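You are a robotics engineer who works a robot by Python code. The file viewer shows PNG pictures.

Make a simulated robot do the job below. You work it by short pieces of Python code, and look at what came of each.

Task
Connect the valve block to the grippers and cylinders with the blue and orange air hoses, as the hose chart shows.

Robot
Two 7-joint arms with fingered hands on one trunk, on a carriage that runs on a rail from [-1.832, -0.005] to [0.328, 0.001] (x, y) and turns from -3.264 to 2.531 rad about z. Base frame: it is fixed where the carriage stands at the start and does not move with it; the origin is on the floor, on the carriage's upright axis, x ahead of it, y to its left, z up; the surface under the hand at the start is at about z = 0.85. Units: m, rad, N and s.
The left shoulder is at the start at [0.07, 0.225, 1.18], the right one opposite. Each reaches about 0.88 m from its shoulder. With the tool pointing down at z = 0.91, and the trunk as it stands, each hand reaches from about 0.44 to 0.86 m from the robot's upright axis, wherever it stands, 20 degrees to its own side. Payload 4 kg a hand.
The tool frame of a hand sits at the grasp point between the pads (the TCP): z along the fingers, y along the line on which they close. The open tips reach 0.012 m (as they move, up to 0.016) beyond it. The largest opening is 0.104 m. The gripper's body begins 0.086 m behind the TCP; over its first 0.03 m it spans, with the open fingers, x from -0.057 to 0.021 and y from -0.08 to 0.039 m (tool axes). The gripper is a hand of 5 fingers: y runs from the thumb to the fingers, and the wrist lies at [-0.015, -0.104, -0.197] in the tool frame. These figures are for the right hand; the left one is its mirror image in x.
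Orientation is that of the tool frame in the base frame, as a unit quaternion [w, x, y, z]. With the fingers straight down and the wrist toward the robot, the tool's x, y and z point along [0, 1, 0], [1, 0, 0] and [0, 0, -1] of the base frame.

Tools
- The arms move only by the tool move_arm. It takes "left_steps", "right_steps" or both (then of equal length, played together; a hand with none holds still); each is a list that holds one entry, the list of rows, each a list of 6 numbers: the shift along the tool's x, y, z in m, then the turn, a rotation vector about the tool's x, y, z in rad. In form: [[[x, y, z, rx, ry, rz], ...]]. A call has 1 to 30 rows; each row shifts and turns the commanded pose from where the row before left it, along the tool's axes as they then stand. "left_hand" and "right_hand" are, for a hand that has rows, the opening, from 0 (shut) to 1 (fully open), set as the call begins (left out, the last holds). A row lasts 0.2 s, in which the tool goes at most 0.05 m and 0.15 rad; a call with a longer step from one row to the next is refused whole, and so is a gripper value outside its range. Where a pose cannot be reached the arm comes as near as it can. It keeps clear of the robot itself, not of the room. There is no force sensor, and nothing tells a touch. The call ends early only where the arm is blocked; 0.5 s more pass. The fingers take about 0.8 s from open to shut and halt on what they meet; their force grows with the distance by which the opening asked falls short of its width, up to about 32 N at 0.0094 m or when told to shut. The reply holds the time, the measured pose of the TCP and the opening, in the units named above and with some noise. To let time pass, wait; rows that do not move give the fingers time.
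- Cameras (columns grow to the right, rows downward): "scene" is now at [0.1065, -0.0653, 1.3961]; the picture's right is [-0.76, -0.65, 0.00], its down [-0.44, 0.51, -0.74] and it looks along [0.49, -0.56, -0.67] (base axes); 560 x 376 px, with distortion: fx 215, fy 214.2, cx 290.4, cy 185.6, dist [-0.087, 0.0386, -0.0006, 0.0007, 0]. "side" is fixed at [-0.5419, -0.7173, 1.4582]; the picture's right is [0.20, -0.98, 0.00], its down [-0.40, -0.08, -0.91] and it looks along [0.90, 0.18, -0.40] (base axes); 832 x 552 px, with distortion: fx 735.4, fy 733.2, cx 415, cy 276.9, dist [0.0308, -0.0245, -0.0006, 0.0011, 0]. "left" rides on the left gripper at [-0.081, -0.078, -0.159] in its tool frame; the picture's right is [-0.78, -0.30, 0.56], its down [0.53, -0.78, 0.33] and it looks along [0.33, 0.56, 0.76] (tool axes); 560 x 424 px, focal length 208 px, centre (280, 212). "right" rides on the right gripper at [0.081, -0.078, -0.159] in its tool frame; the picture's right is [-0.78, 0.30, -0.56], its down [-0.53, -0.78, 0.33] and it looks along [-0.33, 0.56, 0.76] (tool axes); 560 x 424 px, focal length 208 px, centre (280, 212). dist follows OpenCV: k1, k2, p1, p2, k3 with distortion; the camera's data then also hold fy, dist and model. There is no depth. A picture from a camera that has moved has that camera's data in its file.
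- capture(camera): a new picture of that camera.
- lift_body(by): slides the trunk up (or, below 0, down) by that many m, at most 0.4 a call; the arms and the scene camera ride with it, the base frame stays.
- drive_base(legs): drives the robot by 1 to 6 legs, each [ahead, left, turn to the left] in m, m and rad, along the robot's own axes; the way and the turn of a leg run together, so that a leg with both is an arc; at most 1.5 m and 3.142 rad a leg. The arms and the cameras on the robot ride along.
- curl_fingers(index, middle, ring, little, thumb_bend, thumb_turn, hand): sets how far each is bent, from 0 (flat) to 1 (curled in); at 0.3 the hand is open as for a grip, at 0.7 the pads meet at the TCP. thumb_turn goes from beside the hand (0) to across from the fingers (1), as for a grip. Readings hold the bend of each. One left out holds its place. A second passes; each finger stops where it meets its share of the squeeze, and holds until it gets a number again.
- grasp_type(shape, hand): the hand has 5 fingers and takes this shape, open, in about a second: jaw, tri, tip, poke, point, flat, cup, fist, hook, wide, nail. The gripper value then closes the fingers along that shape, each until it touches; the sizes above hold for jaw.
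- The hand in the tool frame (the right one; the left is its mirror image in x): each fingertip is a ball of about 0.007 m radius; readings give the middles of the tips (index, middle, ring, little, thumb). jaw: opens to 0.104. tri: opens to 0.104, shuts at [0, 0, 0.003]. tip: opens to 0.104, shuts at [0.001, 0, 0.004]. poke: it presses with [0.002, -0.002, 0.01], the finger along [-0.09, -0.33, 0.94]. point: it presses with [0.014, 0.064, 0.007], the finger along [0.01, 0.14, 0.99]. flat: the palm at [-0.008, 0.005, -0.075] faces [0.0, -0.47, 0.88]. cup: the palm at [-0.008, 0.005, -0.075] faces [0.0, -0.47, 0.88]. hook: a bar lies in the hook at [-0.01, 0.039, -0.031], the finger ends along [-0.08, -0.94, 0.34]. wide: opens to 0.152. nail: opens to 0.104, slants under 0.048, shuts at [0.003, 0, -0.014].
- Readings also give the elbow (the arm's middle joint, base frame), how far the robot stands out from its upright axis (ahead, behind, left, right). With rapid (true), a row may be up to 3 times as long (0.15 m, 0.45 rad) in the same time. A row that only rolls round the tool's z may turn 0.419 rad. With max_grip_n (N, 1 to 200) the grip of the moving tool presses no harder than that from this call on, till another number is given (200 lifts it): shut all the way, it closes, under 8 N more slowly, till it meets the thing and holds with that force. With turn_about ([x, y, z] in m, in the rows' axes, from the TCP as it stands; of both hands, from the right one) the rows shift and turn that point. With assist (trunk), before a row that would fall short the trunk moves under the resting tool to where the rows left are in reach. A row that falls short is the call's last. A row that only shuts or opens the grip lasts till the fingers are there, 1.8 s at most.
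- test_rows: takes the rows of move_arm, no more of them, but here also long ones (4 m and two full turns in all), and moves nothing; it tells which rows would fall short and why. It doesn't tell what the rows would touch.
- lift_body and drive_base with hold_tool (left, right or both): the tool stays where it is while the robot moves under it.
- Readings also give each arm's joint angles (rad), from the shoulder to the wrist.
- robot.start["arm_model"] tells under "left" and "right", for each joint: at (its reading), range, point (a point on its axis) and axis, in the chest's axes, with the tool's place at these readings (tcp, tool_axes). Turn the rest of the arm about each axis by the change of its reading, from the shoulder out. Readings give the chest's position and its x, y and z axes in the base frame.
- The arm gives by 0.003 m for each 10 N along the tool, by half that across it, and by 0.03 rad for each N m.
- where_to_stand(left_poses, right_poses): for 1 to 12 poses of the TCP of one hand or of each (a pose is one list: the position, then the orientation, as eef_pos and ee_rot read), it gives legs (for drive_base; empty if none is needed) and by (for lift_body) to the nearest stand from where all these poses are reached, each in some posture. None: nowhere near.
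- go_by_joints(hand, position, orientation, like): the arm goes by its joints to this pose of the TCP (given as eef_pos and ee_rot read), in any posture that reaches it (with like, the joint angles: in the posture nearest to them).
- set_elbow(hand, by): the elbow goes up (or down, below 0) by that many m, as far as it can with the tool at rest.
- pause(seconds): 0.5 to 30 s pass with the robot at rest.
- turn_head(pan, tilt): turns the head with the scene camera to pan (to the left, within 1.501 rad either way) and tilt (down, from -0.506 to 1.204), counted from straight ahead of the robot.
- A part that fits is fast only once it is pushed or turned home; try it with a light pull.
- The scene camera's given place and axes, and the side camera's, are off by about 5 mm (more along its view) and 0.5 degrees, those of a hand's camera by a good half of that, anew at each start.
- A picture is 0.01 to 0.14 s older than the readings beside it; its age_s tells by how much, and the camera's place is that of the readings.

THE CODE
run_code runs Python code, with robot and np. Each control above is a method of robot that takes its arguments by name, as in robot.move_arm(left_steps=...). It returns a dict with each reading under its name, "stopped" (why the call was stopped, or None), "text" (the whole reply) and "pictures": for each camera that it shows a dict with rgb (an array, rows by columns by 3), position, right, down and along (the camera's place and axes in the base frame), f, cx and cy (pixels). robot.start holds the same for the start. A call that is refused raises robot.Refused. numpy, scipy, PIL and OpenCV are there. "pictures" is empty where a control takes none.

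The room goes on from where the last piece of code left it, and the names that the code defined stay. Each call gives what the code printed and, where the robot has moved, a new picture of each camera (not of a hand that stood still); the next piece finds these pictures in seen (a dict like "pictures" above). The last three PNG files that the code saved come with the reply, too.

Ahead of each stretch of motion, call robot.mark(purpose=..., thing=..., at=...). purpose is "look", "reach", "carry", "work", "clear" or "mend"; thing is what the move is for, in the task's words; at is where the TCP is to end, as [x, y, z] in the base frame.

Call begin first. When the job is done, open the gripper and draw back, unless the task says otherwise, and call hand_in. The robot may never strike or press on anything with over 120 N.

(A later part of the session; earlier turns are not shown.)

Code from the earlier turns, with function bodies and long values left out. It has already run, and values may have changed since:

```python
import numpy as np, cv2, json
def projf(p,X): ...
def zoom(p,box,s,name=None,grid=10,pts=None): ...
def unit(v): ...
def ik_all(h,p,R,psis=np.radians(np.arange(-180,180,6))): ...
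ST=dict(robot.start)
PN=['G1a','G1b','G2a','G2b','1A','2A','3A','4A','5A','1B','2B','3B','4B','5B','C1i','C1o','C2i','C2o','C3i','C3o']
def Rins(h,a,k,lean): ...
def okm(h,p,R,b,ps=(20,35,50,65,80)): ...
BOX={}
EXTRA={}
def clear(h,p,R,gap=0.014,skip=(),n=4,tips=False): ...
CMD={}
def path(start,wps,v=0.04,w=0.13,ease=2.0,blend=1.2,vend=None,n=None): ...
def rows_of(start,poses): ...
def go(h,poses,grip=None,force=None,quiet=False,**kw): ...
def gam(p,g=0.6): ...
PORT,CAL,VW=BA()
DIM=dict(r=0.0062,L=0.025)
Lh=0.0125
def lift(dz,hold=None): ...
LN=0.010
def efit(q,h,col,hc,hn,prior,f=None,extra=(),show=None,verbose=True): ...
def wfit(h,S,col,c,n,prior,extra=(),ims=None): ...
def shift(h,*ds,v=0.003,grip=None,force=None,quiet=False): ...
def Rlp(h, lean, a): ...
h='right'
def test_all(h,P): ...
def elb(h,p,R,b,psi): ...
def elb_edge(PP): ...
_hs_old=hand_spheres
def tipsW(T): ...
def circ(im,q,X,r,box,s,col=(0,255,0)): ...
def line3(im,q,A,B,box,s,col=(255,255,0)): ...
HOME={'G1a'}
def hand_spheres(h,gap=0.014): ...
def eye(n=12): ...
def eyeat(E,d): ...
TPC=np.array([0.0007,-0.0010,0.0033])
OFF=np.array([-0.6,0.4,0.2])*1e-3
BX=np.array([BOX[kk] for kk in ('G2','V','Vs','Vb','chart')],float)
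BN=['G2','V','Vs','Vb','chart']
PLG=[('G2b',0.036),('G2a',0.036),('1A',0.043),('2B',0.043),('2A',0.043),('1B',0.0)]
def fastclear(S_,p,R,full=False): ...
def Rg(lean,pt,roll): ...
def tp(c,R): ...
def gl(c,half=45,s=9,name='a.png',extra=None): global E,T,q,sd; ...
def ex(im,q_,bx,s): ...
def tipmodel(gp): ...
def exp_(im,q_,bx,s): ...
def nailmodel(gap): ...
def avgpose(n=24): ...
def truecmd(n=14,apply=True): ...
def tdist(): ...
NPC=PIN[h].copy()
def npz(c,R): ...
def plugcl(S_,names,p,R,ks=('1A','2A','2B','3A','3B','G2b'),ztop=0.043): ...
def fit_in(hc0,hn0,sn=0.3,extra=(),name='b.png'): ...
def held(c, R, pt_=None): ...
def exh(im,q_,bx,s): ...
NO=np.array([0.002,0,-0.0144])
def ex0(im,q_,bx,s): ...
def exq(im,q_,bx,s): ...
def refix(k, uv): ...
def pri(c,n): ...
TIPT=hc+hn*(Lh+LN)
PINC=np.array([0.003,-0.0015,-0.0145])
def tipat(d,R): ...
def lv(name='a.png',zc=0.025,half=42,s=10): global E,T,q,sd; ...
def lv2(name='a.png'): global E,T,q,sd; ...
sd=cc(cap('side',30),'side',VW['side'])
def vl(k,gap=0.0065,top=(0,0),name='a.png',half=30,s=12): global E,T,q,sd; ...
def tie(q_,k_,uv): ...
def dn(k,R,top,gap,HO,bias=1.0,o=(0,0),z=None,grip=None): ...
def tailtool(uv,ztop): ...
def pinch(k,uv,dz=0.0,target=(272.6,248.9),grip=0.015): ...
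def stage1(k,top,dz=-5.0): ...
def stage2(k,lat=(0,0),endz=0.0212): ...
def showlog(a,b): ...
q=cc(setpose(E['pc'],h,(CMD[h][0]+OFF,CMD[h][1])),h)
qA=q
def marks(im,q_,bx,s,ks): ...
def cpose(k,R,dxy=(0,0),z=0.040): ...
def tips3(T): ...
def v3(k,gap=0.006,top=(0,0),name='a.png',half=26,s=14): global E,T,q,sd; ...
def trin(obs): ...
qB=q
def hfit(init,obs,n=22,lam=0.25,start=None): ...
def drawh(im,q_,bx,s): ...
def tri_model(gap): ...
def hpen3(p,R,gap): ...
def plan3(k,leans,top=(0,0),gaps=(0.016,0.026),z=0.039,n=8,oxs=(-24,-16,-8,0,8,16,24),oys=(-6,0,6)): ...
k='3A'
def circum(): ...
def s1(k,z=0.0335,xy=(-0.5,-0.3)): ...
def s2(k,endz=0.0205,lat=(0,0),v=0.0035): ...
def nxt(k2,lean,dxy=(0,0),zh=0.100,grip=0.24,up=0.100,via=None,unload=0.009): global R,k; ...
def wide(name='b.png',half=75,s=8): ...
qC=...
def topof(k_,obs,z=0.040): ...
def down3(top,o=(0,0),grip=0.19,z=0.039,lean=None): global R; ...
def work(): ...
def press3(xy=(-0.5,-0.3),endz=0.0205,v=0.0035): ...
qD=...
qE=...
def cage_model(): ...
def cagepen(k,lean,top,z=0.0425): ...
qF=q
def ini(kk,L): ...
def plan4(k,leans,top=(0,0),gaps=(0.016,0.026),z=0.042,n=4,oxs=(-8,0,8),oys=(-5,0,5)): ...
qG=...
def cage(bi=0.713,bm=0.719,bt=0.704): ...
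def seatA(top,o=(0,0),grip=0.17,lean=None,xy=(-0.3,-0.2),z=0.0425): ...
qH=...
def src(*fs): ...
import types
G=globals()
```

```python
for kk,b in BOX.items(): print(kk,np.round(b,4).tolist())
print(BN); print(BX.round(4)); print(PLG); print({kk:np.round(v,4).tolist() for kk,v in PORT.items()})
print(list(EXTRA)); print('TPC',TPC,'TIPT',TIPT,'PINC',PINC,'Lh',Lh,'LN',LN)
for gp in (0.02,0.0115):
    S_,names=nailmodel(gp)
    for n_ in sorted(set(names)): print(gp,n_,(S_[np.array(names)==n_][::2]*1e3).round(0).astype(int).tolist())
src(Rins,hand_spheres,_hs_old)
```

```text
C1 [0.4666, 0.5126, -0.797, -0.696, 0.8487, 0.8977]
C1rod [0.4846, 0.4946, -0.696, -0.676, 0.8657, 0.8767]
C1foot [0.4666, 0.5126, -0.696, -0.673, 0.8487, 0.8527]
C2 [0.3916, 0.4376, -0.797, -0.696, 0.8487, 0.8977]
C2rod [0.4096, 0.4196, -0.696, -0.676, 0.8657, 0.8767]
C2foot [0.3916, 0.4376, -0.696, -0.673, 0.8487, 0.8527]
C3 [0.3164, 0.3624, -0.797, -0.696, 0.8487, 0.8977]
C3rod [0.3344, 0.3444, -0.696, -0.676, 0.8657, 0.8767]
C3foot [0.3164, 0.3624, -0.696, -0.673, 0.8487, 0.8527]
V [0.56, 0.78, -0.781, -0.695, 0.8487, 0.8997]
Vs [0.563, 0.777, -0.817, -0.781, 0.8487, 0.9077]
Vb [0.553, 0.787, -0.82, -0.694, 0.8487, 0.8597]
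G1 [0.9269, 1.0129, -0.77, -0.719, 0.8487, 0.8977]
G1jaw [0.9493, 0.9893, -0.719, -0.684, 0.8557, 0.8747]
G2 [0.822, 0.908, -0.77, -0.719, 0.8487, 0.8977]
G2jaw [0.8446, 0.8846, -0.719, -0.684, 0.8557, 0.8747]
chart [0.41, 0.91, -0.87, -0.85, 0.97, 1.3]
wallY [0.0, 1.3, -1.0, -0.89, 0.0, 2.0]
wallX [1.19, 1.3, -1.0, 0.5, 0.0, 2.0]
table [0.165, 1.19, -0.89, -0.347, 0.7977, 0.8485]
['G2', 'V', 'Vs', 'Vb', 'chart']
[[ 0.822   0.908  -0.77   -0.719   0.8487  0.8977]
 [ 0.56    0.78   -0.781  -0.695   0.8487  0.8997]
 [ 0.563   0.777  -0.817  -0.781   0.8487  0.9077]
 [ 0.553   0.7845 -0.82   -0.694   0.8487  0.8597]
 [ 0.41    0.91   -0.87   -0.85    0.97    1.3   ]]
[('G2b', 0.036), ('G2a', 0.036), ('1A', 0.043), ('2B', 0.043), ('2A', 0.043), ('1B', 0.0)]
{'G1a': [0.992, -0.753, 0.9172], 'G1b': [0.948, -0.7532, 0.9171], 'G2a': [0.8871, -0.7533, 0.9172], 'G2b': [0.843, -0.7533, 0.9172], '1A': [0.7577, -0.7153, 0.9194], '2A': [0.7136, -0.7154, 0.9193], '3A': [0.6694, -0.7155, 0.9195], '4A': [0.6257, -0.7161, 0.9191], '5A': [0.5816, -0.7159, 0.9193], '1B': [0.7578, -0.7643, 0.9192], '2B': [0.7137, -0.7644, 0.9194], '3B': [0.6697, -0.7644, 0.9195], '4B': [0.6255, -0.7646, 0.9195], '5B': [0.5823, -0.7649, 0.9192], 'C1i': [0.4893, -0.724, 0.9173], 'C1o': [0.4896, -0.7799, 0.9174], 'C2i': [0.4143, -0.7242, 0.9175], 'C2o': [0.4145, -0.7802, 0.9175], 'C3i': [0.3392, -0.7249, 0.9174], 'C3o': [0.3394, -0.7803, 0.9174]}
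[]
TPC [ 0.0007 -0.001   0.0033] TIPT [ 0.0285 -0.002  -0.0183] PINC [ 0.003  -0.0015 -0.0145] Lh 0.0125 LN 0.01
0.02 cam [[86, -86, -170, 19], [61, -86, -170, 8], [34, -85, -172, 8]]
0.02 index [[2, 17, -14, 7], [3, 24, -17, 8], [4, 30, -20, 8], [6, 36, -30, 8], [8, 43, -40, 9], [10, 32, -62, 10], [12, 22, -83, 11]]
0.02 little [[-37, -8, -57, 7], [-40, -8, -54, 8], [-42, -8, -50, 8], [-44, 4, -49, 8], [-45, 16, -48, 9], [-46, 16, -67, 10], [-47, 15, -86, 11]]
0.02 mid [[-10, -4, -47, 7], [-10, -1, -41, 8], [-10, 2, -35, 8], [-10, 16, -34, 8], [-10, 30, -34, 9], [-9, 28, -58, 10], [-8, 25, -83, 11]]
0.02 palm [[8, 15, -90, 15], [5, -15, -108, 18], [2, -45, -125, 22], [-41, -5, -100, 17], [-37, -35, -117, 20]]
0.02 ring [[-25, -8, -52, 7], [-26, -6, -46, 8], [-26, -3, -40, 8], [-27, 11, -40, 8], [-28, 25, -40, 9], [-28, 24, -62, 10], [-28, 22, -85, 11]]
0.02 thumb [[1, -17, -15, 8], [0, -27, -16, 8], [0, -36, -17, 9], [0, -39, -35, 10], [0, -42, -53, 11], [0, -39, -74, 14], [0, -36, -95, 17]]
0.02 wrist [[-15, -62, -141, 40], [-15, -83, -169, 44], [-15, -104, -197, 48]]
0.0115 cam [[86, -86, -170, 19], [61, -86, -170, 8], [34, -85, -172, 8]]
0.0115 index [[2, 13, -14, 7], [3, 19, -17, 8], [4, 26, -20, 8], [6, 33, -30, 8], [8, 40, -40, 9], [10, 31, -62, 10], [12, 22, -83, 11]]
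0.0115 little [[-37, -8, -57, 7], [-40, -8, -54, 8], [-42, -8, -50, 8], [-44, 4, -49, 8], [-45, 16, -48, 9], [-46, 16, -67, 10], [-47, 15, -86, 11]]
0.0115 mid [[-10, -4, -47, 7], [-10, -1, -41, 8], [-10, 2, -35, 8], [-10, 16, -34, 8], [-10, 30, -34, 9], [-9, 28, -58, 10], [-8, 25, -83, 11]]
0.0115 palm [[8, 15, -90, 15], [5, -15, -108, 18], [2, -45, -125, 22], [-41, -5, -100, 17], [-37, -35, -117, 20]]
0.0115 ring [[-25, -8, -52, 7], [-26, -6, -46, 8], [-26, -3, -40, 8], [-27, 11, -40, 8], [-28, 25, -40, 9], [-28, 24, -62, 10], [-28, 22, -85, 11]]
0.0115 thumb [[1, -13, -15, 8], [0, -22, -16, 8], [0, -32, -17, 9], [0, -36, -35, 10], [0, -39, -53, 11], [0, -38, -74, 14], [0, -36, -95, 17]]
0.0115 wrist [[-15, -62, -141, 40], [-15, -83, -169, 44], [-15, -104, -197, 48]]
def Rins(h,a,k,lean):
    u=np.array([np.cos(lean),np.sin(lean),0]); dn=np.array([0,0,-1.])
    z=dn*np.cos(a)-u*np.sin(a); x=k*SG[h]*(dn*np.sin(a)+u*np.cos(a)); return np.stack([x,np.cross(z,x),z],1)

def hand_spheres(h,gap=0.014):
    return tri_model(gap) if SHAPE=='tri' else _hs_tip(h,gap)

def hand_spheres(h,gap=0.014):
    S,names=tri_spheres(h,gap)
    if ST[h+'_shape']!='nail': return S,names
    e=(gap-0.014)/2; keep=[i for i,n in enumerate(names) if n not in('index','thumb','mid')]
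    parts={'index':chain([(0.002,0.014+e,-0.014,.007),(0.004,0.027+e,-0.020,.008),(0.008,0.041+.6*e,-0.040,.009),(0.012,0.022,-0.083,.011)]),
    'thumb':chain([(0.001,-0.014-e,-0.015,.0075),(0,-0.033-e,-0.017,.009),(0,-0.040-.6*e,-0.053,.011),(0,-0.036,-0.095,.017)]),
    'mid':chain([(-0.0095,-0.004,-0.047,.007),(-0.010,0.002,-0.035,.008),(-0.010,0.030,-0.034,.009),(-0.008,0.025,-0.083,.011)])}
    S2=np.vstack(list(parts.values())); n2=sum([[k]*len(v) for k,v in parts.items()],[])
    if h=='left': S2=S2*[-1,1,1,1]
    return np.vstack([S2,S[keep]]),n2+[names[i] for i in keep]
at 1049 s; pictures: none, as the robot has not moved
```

```python
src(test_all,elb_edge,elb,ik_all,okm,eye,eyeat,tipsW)
print(ST['chest position'],ST[h+'_joint angles'],ST[h+'_elbow'])
def tr(c,R_):
    p_,_=tp(c,R_); return robot.test_rows(**{h+'_steps':[rows_of(CMD[h],[(CMD[h][0]+[0,0,0.09],CMD[h][1]),(p_+[0,0,0.15],R_),(p_,R_)])]})['text'][:500]
for c,L_,pt_ in [((0.796,-0.8135,0.857),73,0),((0.796,-0.8135,0.857),30,0),((0.84,-0.80,0.857),45,5),((0.84,-0.80,0.857),80,5)]:
    print(c,L_,pt_,tr(np.array(c),Rlp(h,L_,pt_)),'\n')
```

```text
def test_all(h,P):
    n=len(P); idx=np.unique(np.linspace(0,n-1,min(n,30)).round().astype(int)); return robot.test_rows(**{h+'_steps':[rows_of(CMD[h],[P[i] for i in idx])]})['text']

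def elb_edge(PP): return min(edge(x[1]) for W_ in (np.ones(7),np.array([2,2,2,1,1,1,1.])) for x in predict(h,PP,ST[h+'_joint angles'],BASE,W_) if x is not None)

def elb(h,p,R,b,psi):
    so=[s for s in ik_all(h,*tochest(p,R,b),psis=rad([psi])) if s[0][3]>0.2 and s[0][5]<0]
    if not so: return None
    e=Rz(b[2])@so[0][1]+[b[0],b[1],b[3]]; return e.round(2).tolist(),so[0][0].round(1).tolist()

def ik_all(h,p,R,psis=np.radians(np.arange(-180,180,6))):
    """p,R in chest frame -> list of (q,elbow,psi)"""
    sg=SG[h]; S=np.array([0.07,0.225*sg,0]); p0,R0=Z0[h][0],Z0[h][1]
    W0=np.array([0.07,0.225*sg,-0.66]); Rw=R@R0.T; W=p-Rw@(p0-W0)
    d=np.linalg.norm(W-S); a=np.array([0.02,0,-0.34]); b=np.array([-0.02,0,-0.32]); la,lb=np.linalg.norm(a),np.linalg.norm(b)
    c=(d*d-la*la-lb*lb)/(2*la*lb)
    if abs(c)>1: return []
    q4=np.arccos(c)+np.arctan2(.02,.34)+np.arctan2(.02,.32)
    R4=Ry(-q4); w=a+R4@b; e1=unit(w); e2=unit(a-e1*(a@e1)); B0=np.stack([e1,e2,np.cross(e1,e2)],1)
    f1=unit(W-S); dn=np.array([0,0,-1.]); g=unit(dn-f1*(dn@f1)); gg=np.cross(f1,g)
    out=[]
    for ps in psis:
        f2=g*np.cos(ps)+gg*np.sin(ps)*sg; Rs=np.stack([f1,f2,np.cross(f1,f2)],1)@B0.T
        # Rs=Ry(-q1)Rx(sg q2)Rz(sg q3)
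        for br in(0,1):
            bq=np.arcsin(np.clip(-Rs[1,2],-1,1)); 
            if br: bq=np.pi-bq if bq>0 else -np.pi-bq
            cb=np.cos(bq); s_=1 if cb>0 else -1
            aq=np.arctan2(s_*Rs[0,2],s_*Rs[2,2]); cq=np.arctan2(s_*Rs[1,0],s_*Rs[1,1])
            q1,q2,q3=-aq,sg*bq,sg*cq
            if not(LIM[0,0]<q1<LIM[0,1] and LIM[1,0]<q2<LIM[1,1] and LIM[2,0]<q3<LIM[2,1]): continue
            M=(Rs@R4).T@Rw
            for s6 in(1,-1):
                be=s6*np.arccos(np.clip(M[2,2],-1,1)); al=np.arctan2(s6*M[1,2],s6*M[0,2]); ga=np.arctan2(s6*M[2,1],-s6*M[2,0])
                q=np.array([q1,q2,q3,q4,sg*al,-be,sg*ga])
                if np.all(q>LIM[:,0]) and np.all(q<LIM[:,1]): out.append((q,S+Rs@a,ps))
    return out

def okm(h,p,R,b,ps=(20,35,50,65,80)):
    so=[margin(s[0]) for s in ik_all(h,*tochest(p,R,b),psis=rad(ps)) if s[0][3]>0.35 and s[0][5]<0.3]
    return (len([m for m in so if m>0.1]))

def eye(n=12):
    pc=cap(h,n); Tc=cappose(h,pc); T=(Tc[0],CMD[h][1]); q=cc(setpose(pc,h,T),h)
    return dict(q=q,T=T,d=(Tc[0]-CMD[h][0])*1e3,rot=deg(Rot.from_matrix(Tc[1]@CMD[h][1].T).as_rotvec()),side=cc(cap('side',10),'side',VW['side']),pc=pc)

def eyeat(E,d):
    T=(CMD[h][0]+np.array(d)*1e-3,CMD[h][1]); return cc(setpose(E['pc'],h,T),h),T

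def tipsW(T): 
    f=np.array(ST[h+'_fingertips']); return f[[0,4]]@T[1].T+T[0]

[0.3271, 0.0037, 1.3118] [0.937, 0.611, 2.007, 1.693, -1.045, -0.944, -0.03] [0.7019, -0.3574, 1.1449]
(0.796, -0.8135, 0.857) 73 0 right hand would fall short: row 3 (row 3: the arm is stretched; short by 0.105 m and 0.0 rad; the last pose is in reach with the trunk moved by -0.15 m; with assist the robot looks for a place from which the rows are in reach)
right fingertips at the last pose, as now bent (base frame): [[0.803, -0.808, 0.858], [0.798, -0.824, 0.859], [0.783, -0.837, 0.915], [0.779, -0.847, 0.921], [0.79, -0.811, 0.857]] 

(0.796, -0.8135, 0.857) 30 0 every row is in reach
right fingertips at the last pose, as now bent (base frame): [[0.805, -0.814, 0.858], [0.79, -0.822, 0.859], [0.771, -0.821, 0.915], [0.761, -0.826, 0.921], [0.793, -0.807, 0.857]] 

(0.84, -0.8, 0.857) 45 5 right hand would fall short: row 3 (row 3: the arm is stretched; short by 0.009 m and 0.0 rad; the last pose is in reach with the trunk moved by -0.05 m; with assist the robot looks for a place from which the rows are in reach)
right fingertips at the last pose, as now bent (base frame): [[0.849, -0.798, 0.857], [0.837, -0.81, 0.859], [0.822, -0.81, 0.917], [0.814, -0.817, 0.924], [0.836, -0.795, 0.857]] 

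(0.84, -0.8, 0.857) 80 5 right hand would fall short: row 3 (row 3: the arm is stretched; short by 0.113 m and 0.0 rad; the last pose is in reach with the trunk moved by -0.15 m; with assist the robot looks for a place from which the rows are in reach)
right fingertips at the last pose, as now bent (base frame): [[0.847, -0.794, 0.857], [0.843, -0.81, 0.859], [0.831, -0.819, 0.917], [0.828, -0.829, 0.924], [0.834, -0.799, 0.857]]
at 1049 s; pictures: scene, side
```

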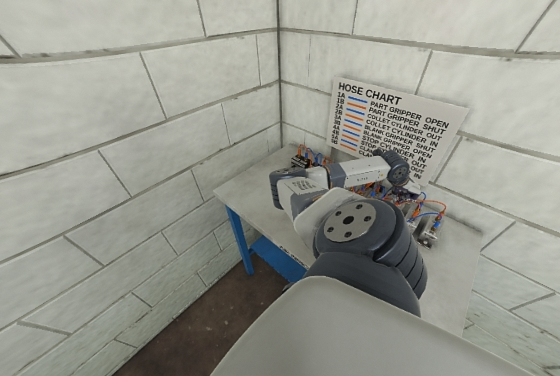

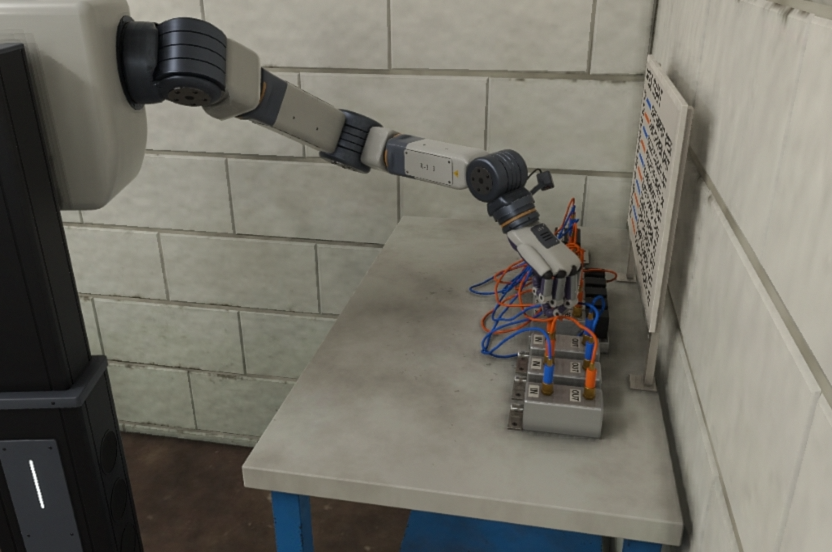

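```python
p0,R0=CMD[h]; R2=Rlp(h,20,0); a=(p0+[0,0,0.011],R0); pu=np.r_[p0[:2],cpose(k,R0,(0,0),0.110)[2]]
hov=tp((0.775,-0.790,1.030),R2)[0]
P=[a]+path(a,[(a[0]+[0,0,0.012],R0,0.012),(pu,R0,0.028),(hov,R2,0.042)],ease=1.2,w=0.14)
txt=test_all(h,P); print(len(P),txt[:100],min(clear(h,p_+OFF,R_,0.03,skip=PN,n=1)[0] for p_,R_ in P[2:]))
if txt.startswith('every'):
    robot.mark(purpose='mend',thing='orange hose plug of valve block port 1B, fallen on the bench',at=[float(x) for x in hov])
    go(h,P,grip=0.19,quiet=True); k='1B'; R=R2; gl((0.79,-0.80,0.87),half=70,s=8); qR_=q
```

```text
13 every row is in reach
right fingertips at the last pose, as now bent (base frame): [[0.784, -0.792,  (0.0127, 'chart', 'mid')
 tips [[0.7889, -0.8037, 1.0271], [0.7683, -0.7752, 1.0283]] give [ 0.6  0.3 -2. ]
at 1052 s; pictures: scene, right, left, side, a.png
```

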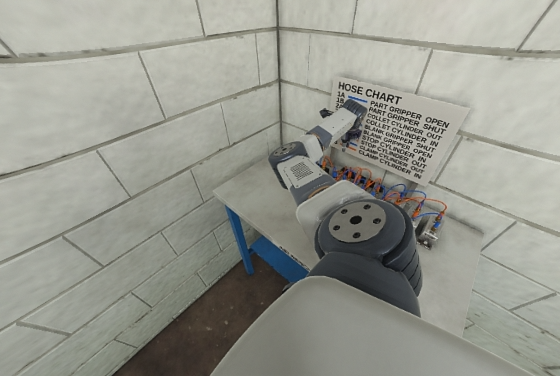

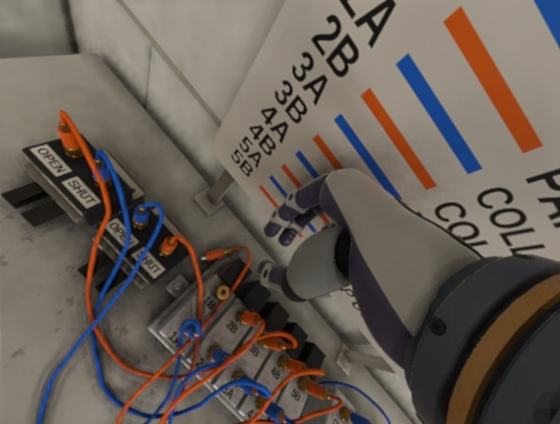

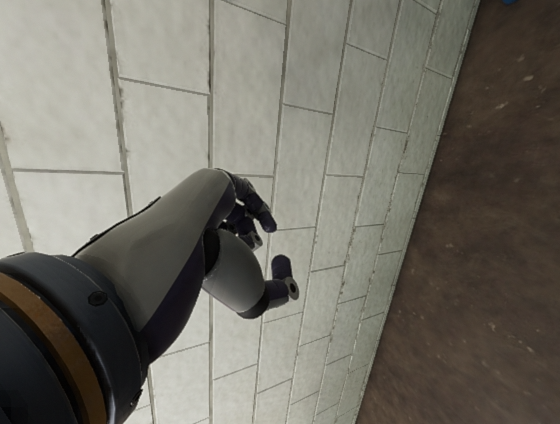

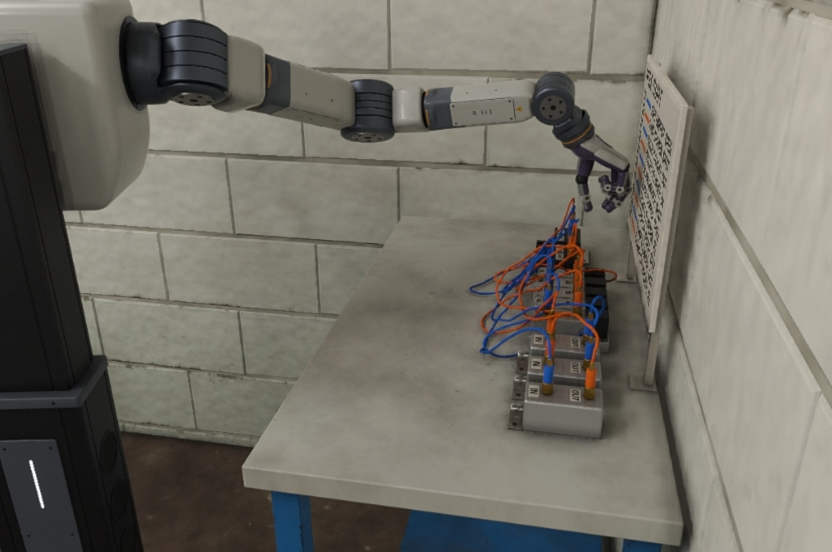

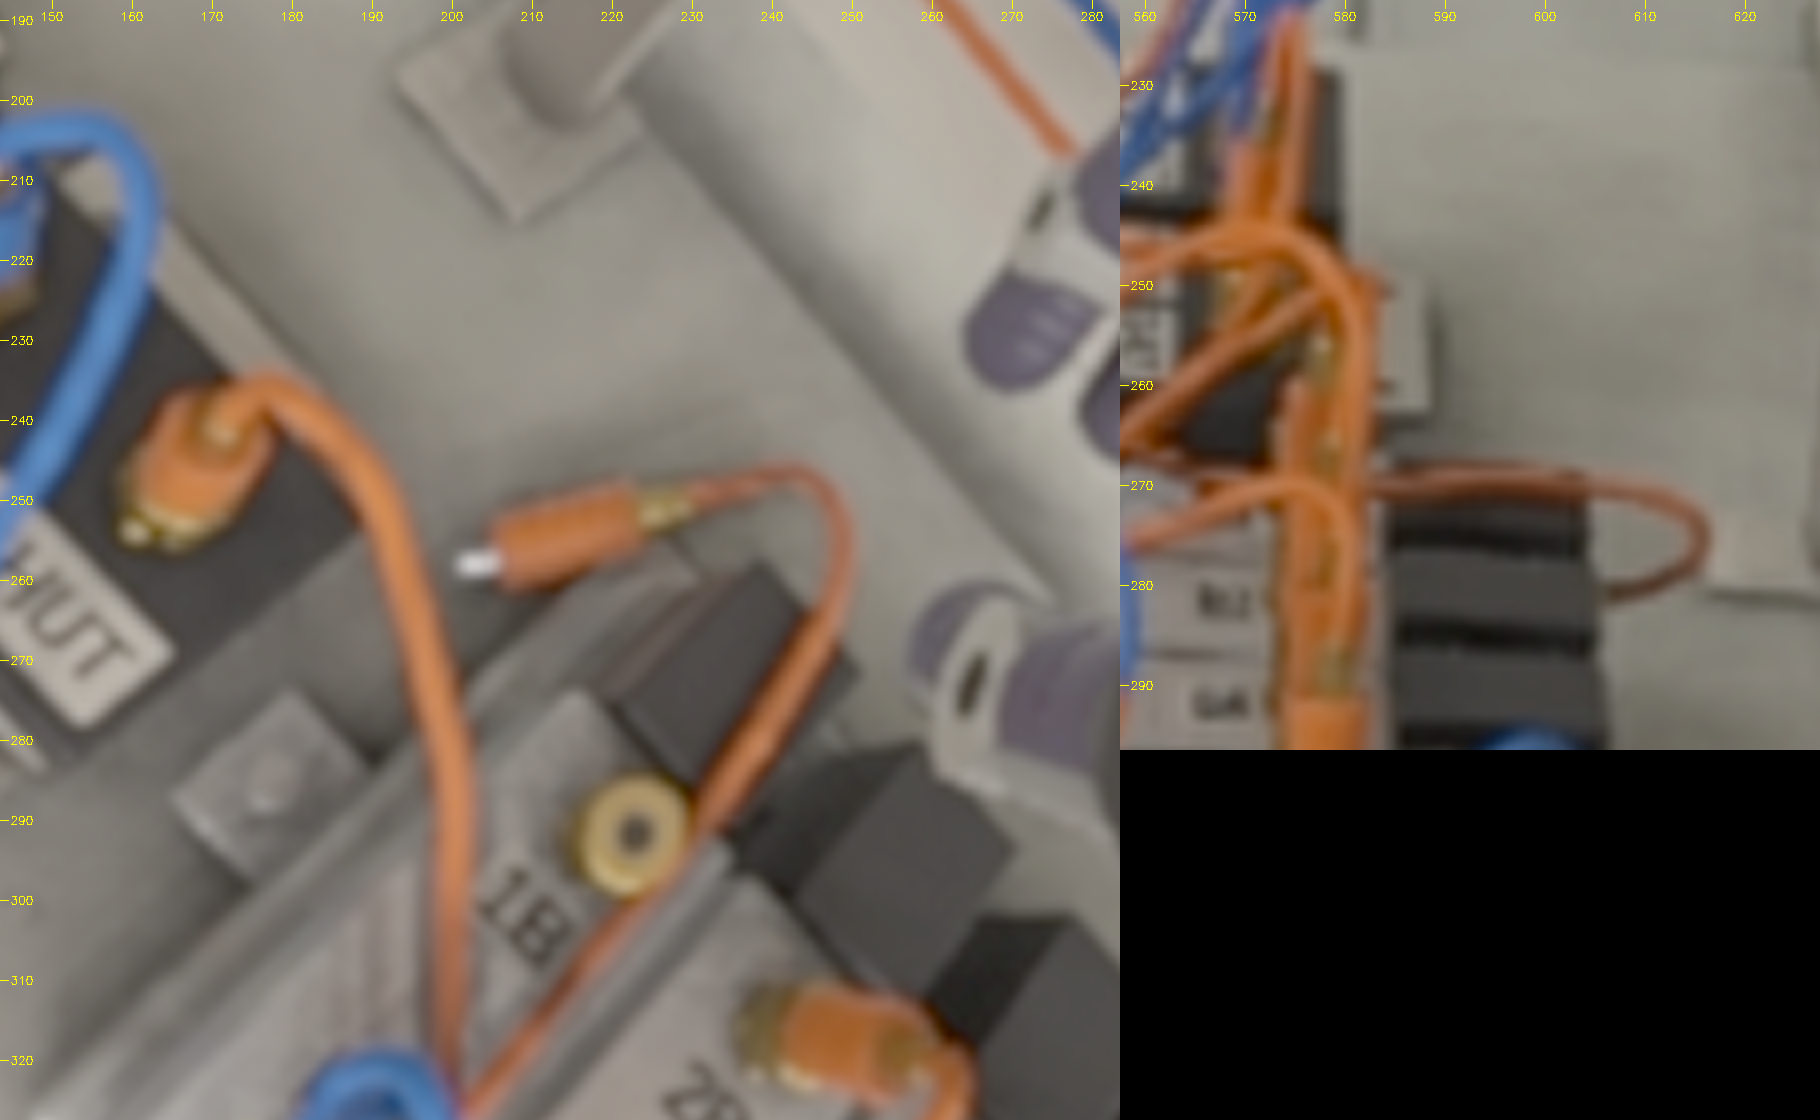

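```python
q,T=refix('1B',(223,291.7)); qR_=q; sdR=sd
ims=[]; c=np.array([0.795,-0.812,0.865])
for n_ in ['qA','qB','qC','qD','qE','qF','qG','qH','qI','qJ','qK','qL','qM','qN','qO','qQ','qR_']:
    q_=G[n_]; uv=projf(q_,c)[0]
    if not(10<uv[0]<550 and 10<uv[1]<414): continue
    print(n_,q_['position'].round(3),uv.round(0))
    bx=(int(uv[0]-32),int(uv[1]-32),int(uv[0]+32),int(uv[1]+32)); im=zoom(gam(q_,.55),bx,6,grid=10); cv2.putText(im,n_,(10,40),0,1,(0,255,0),2); ims.append(im)
while len(ims)%5: ims.append(np.zeros_like(ims[0]))
from PIL import Image
Image.fromarray(np.vstack([np.hstack(ims[i:i+5]) for i in range(0,len(ims),5)])).save('a.png')
```

```text
refix [0.6 0.6 0. ]
qA [ 0.713 -0.623  1.194] [243. 213.]
qB [ 0.746 -0.636  1.164] [177. 170.]
qC [ 0.78  -0.755  1.179] [107. 257.]
qD [ 0.818 -0.731  1.168] [156. 233.]
qE [ 0.705 -0.608  1.17 ] [261. 211.]
qF [ 0.721 -0.606  1.107] [274. 192.]
qG [ 0.658 -0.614  1.179] [213. 160.]
qH [ 0.684 -0.672  1.18 ] [157. 171.]
qI [ 0.622 -0.663  1.169] [162. 140.]
qJ [ 0.55  -0.611  1.167] [266. 160.]
qQ [ 0.531 -0.627  1.173] [148.  89.]
qR_ [ 0.821 -0.692  1.188] [217. 252.]
at 1052 s; pictures: a.png
```

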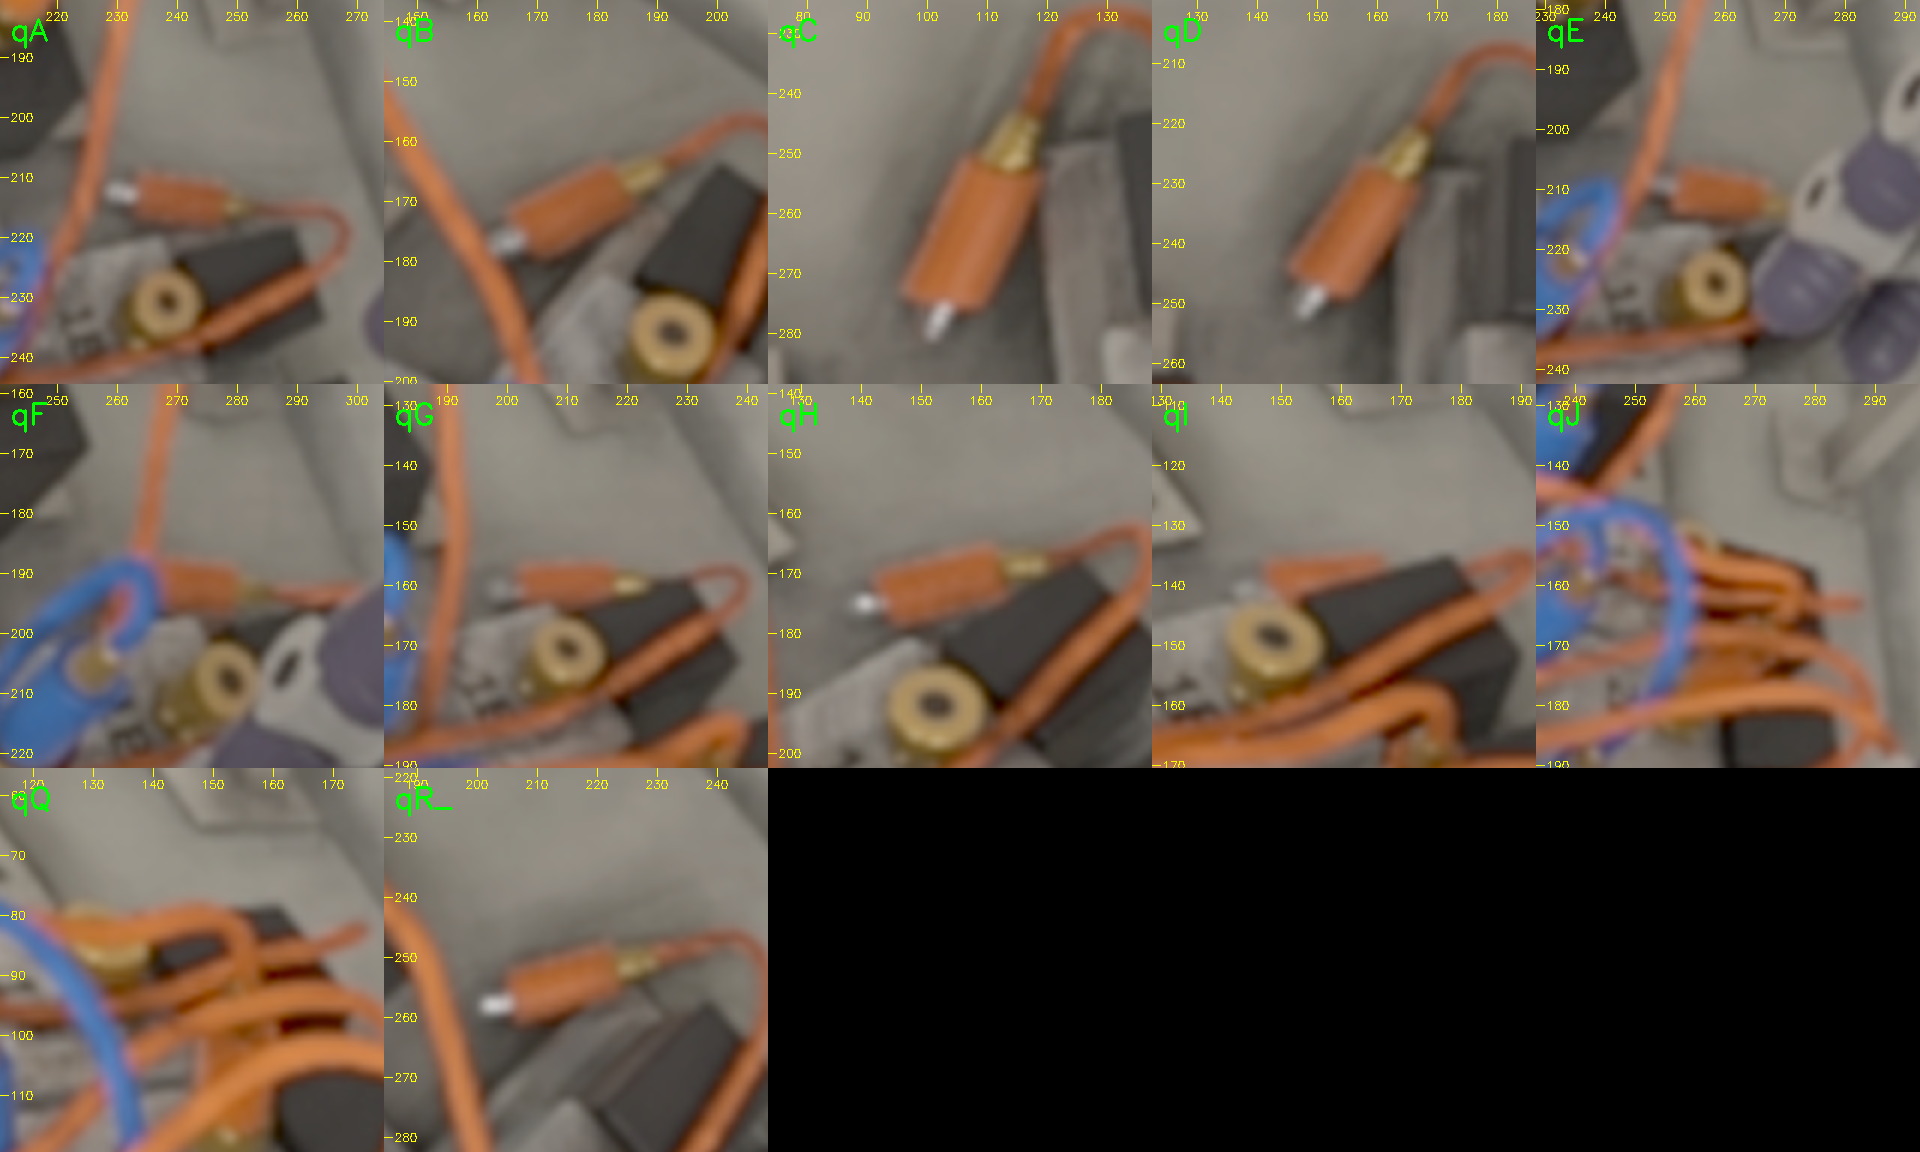

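```python
obsN=[(qA,(228.2,211.8)),(qB,(162.3,178.2)),(qC,(100.5,280.8)),(qD,(147.3,252.3)),(qH,(137.3,175.5)),(qR_,(200.5,258.3))]
obsT=[(qA,(252.3,215.2)),(qB,(191,163.8)),(qC,(116,244)),(qD,(166,220.8)),(qH,(171,168.3)),(qR_,(229.7,250.3)),(qG,(223.7,159.7)),(qF,(285.5,193.5))]
obsC=[(qA,(241,213.8)),(qB,(175,171.7)),(qC,(107.8,263.3)),(qD,(156,237.3)),(qH,(153.5,171.8)),(qR_,(214.2,254.6)),(qE,(259.5,211))]
Xn,r1=trin(obsN); Xt,r2=trin(obsT); Xc,r3=trin(obsC); print(Xn,r1);print(Xc,r3);print(Xt,r2)
d=Xn-Xt; print(np.linalg.norm(d),np.degrees(np.arctan2(d[1],d[0])),np.degrees(np.arcsin(d[2]/np.linalg.norm(d))))
oR=[(232,249.5),(238,247.5),(244,246.5),(248,251),(249,258),(246,266),(240,277),(232,290),(222,302),(212,313),(202,325)]
oA=[(256,215.5),(263,215.5),(267.5,218.5),(266,223),(260,227),(250,233),(240,237),(228,241.5)]
oH=[(175,167),(181,164),(186,163.5),(187,169),(182,176),(175,183),(165,194),(158,201)]
oC=[(118,238),(121,231),(126,227),(133,227)]
oS=[(606,281),(612,279.5),(616,275.5),(613,271.5),(605,269.8),(595,269.3),(585,270)]
X0=np.array([Xt,Xt-unit(d)*0.015,(0.772,-0.848,0.89),(0.758,-0.835,0.905),(0.753,-0.815,0.910),(0.749,-0.78,0.911),(0.744,-0.75,0.906),(0.74,-0.73,0.903)])
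H1B=hfit(X0,[(qR_,oR),(qA,oA),(qH,oH),(qC,oC),(sdR,oS)],lam=0.15); print(H1B[::4].round(4))
```

```text
[ 0.8034 -0.7872  0.8631] [[1.1, -0.2], [-0.7, 0.4], [-1.2, 0.0], [-0.6, 0.3], [0.2, 0.5], [0.2, 0.8]]
[ 0.7947 -0.8045  0.87  ] [[-0.0, -0.7], [0.3, 0.1], [-0.5, -0.5], [0.2, 0.3], [-0.1, 0.5], [0.5, 0.2], [-0.3, 0.0]]
[ 0.785  -0.8244  0.8761] [[1.3, -0.2], [-1.2, 1.0], [0.1, -0.9], [0.2, 0.8], [-0.5, 0.3], [-0.2, -0.2], [-0.0, 0.1], [0.6, -0.2]]
0.04344496372778898 63.72982620899424 -17.35255568473612
 rms px 0.32
[[ 0.7851 -0.8237  0.8762]
 [ 0.7814 -0.8313  0.8825]
 [ 0.7776 -0.8374  0.8899]
 [ 0.7707 -0.8366  0.8973]
 [ 0.7655 -0.8324  0.9053]
 [ 0.7622 -0.8249  0.9116]
 [ 0.7577 -0.8156  0.9124]
 [ 0.7555 -0.8054  0.9134]
 [ 0.7536 -0.7951  0.9138]
 [ 0.7502 -0.7852  0.9129]
 [ 0.7495 -0.7747  0.9131]
 [ 0.7482 -0.7644  0.912 ]
 [ 0.7476 -0.7542  0.9097]
 [ 0.7472 -0.744   0.9071]
 [ 0.7464 -0.7338  0.9047]]
at 1052 s; pictures: none, as the robot has not moved
```

```python
ims=[]; c=np.array([0.785,-0.80,0.875])
for n_ in ['qB','qC','qD','qH','qR_','qA']:
    q_=G[n_]; uv=projf(q_,c)[0]; bx=(int(uv[0]-32),int(uv[1]-32),int(uv[0]+32),int(uv[1]+32)); s=10; im=zoom(gam(q_,.55),bx,s,grid=10); cv2.putText(im,n_,(10,40),0,1,(0,255,0),2)
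    def L3(a,b,col): line3(im,q_,np.array(a),np.array(b),bx,s,col)
    L3((0.7845,-0.82,0.8597),(0.7845,-0.76,0.8597),(0,255,0)); L3((0.7845,-0.82,0.8597),(0.77,-0.82,0.8597),(0,255,0))
    L3((0.777,-0.817,0.9077),(0.777,-0.781,0.9077),(0,255,255)); L3((0.777,-0.817,0.9077),(0.75,-0.817,0.9077),(0,255,255)); L3((0.78,-0.781,0.8997),(0.78,-0.75,0.8997),(255,255,0))
    circ(im,q_,PORT['1B'],0.003,bx,s,(255,0,255)); ims.append(im)
Image.fromarray(np.vstack([np.hstack(ims[i:i+3]) for i in (0,3)])).save('a.png'); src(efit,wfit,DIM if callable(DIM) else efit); print(DIM)
```

```text
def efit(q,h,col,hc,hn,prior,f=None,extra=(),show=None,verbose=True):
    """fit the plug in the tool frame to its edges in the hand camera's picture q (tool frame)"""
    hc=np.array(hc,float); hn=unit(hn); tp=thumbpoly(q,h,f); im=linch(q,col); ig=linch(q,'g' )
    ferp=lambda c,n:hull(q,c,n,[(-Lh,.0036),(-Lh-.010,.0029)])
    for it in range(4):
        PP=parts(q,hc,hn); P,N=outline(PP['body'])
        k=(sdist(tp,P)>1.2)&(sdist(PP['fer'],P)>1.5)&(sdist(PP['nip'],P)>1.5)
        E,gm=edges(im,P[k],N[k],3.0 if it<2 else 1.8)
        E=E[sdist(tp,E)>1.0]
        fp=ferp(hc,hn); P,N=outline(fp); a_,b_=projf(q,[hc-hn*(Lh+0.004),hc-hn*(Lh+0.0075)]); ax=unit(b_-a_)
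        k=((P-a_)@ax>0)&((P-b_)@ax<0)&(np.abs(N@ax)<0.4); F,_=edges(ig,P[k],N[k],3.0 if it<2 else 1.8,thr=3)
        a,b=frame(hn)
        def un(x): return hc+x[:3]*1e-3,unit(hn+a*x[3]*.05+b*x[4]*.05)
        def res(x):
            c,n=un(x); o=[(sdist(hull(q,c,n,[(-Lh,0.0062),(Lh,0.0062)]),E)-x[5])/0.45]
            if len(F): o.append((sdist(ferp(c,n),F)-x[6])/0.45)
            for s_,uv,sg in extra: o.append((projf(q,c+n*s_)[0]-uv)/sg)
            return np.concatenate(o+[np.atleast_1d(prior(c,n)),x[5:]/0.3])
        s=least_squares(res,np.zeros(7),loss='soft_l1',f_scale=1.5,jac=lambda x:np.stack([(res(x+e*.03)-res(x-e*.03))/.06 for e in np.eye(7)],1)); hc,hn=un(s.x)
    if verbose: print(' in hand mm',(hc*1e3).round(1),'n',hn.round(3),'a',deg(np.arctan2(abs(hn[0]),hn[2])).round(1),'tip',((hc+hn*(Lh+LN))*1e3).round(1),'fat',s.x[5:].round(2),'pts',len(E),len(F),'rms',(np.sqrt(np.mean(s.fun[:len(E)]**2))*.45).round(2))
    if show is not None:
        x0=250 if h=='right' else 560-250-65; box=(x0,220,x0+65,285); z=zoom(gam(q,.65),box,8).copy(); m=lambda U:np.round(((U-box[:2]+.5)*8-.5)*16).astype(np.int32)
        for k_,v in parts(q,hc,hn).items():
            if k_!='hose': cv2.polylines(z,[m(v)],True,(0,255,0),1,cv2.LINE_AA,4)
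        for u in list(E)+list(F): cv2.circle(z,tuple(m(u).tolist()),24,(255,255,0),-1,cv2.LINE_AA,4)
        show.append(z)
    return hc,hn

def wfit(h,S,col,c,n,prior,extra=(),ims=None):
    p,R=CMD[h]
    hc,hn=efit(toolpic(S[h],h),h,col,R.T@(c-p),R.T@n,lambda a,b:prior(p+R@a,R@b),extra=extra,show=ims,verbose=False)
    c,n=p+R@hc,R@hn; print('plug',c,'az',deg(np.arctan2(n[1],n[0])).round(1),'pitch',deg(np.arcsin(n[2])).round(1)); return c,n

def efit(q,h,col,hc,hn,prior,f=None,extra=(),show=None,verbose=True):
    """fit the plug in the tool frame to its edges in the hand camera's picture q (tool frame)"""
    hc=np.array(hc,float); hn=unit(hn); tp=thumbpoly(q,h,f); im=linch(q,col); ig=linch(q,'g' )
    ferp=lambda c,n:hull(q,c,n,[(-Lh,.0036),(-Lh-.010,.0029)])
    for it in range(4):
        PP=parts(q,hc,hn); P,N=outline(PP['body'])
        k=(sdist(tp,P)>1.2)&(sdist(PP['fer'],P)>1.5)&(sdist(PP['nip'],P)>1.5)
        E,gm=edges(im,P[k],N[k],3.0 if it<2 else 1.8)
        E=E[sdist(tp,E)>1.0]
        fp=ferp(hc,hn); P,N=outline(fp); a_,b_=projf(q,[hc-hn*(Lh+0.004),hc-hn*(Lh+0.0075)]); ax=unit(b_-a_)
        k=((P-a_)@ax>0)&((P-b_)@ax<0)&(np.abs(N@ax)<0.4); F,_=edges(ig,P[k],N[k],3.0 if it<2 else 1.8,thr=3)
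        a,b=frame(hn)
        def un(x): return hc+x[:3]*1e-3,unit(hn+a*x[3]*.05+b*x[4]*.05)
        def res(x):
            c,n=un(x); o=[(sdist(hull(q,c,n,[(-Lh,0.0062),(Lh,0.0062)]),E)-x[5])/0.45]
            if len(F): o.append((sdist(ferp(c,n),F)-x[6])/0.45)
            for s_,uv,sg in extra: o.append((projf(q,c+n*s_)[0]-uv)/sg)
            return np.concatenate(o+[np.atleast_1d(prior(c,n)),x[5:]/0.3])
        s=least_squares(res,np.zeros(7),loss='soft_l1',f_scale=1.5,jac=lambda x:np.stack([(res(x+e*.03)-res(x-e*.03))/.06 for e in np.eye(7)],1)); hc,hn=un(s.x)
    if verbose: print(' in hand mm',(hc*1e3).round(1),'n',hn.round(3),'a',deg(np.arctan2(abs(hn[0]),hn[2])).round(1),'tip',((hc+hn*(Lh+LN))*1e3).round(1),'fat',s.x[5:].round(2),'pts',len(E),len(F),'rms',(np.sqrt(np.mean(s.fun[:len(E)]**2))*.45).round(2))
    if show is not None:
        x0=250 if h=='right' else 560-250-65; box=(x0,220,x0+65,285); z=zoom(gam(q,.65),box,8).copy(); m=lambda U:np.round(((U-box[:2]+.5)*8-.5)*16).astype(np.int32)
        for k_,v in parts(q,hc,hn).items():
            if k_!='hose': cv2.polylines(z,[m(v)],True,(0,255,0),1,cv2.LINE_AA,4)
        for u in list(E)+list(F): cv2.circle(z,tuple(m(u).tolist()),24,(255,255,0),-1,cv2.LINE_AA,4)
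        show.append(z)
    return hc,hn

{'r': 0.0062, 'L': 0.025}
at 1052 s; pictures: a.png
```

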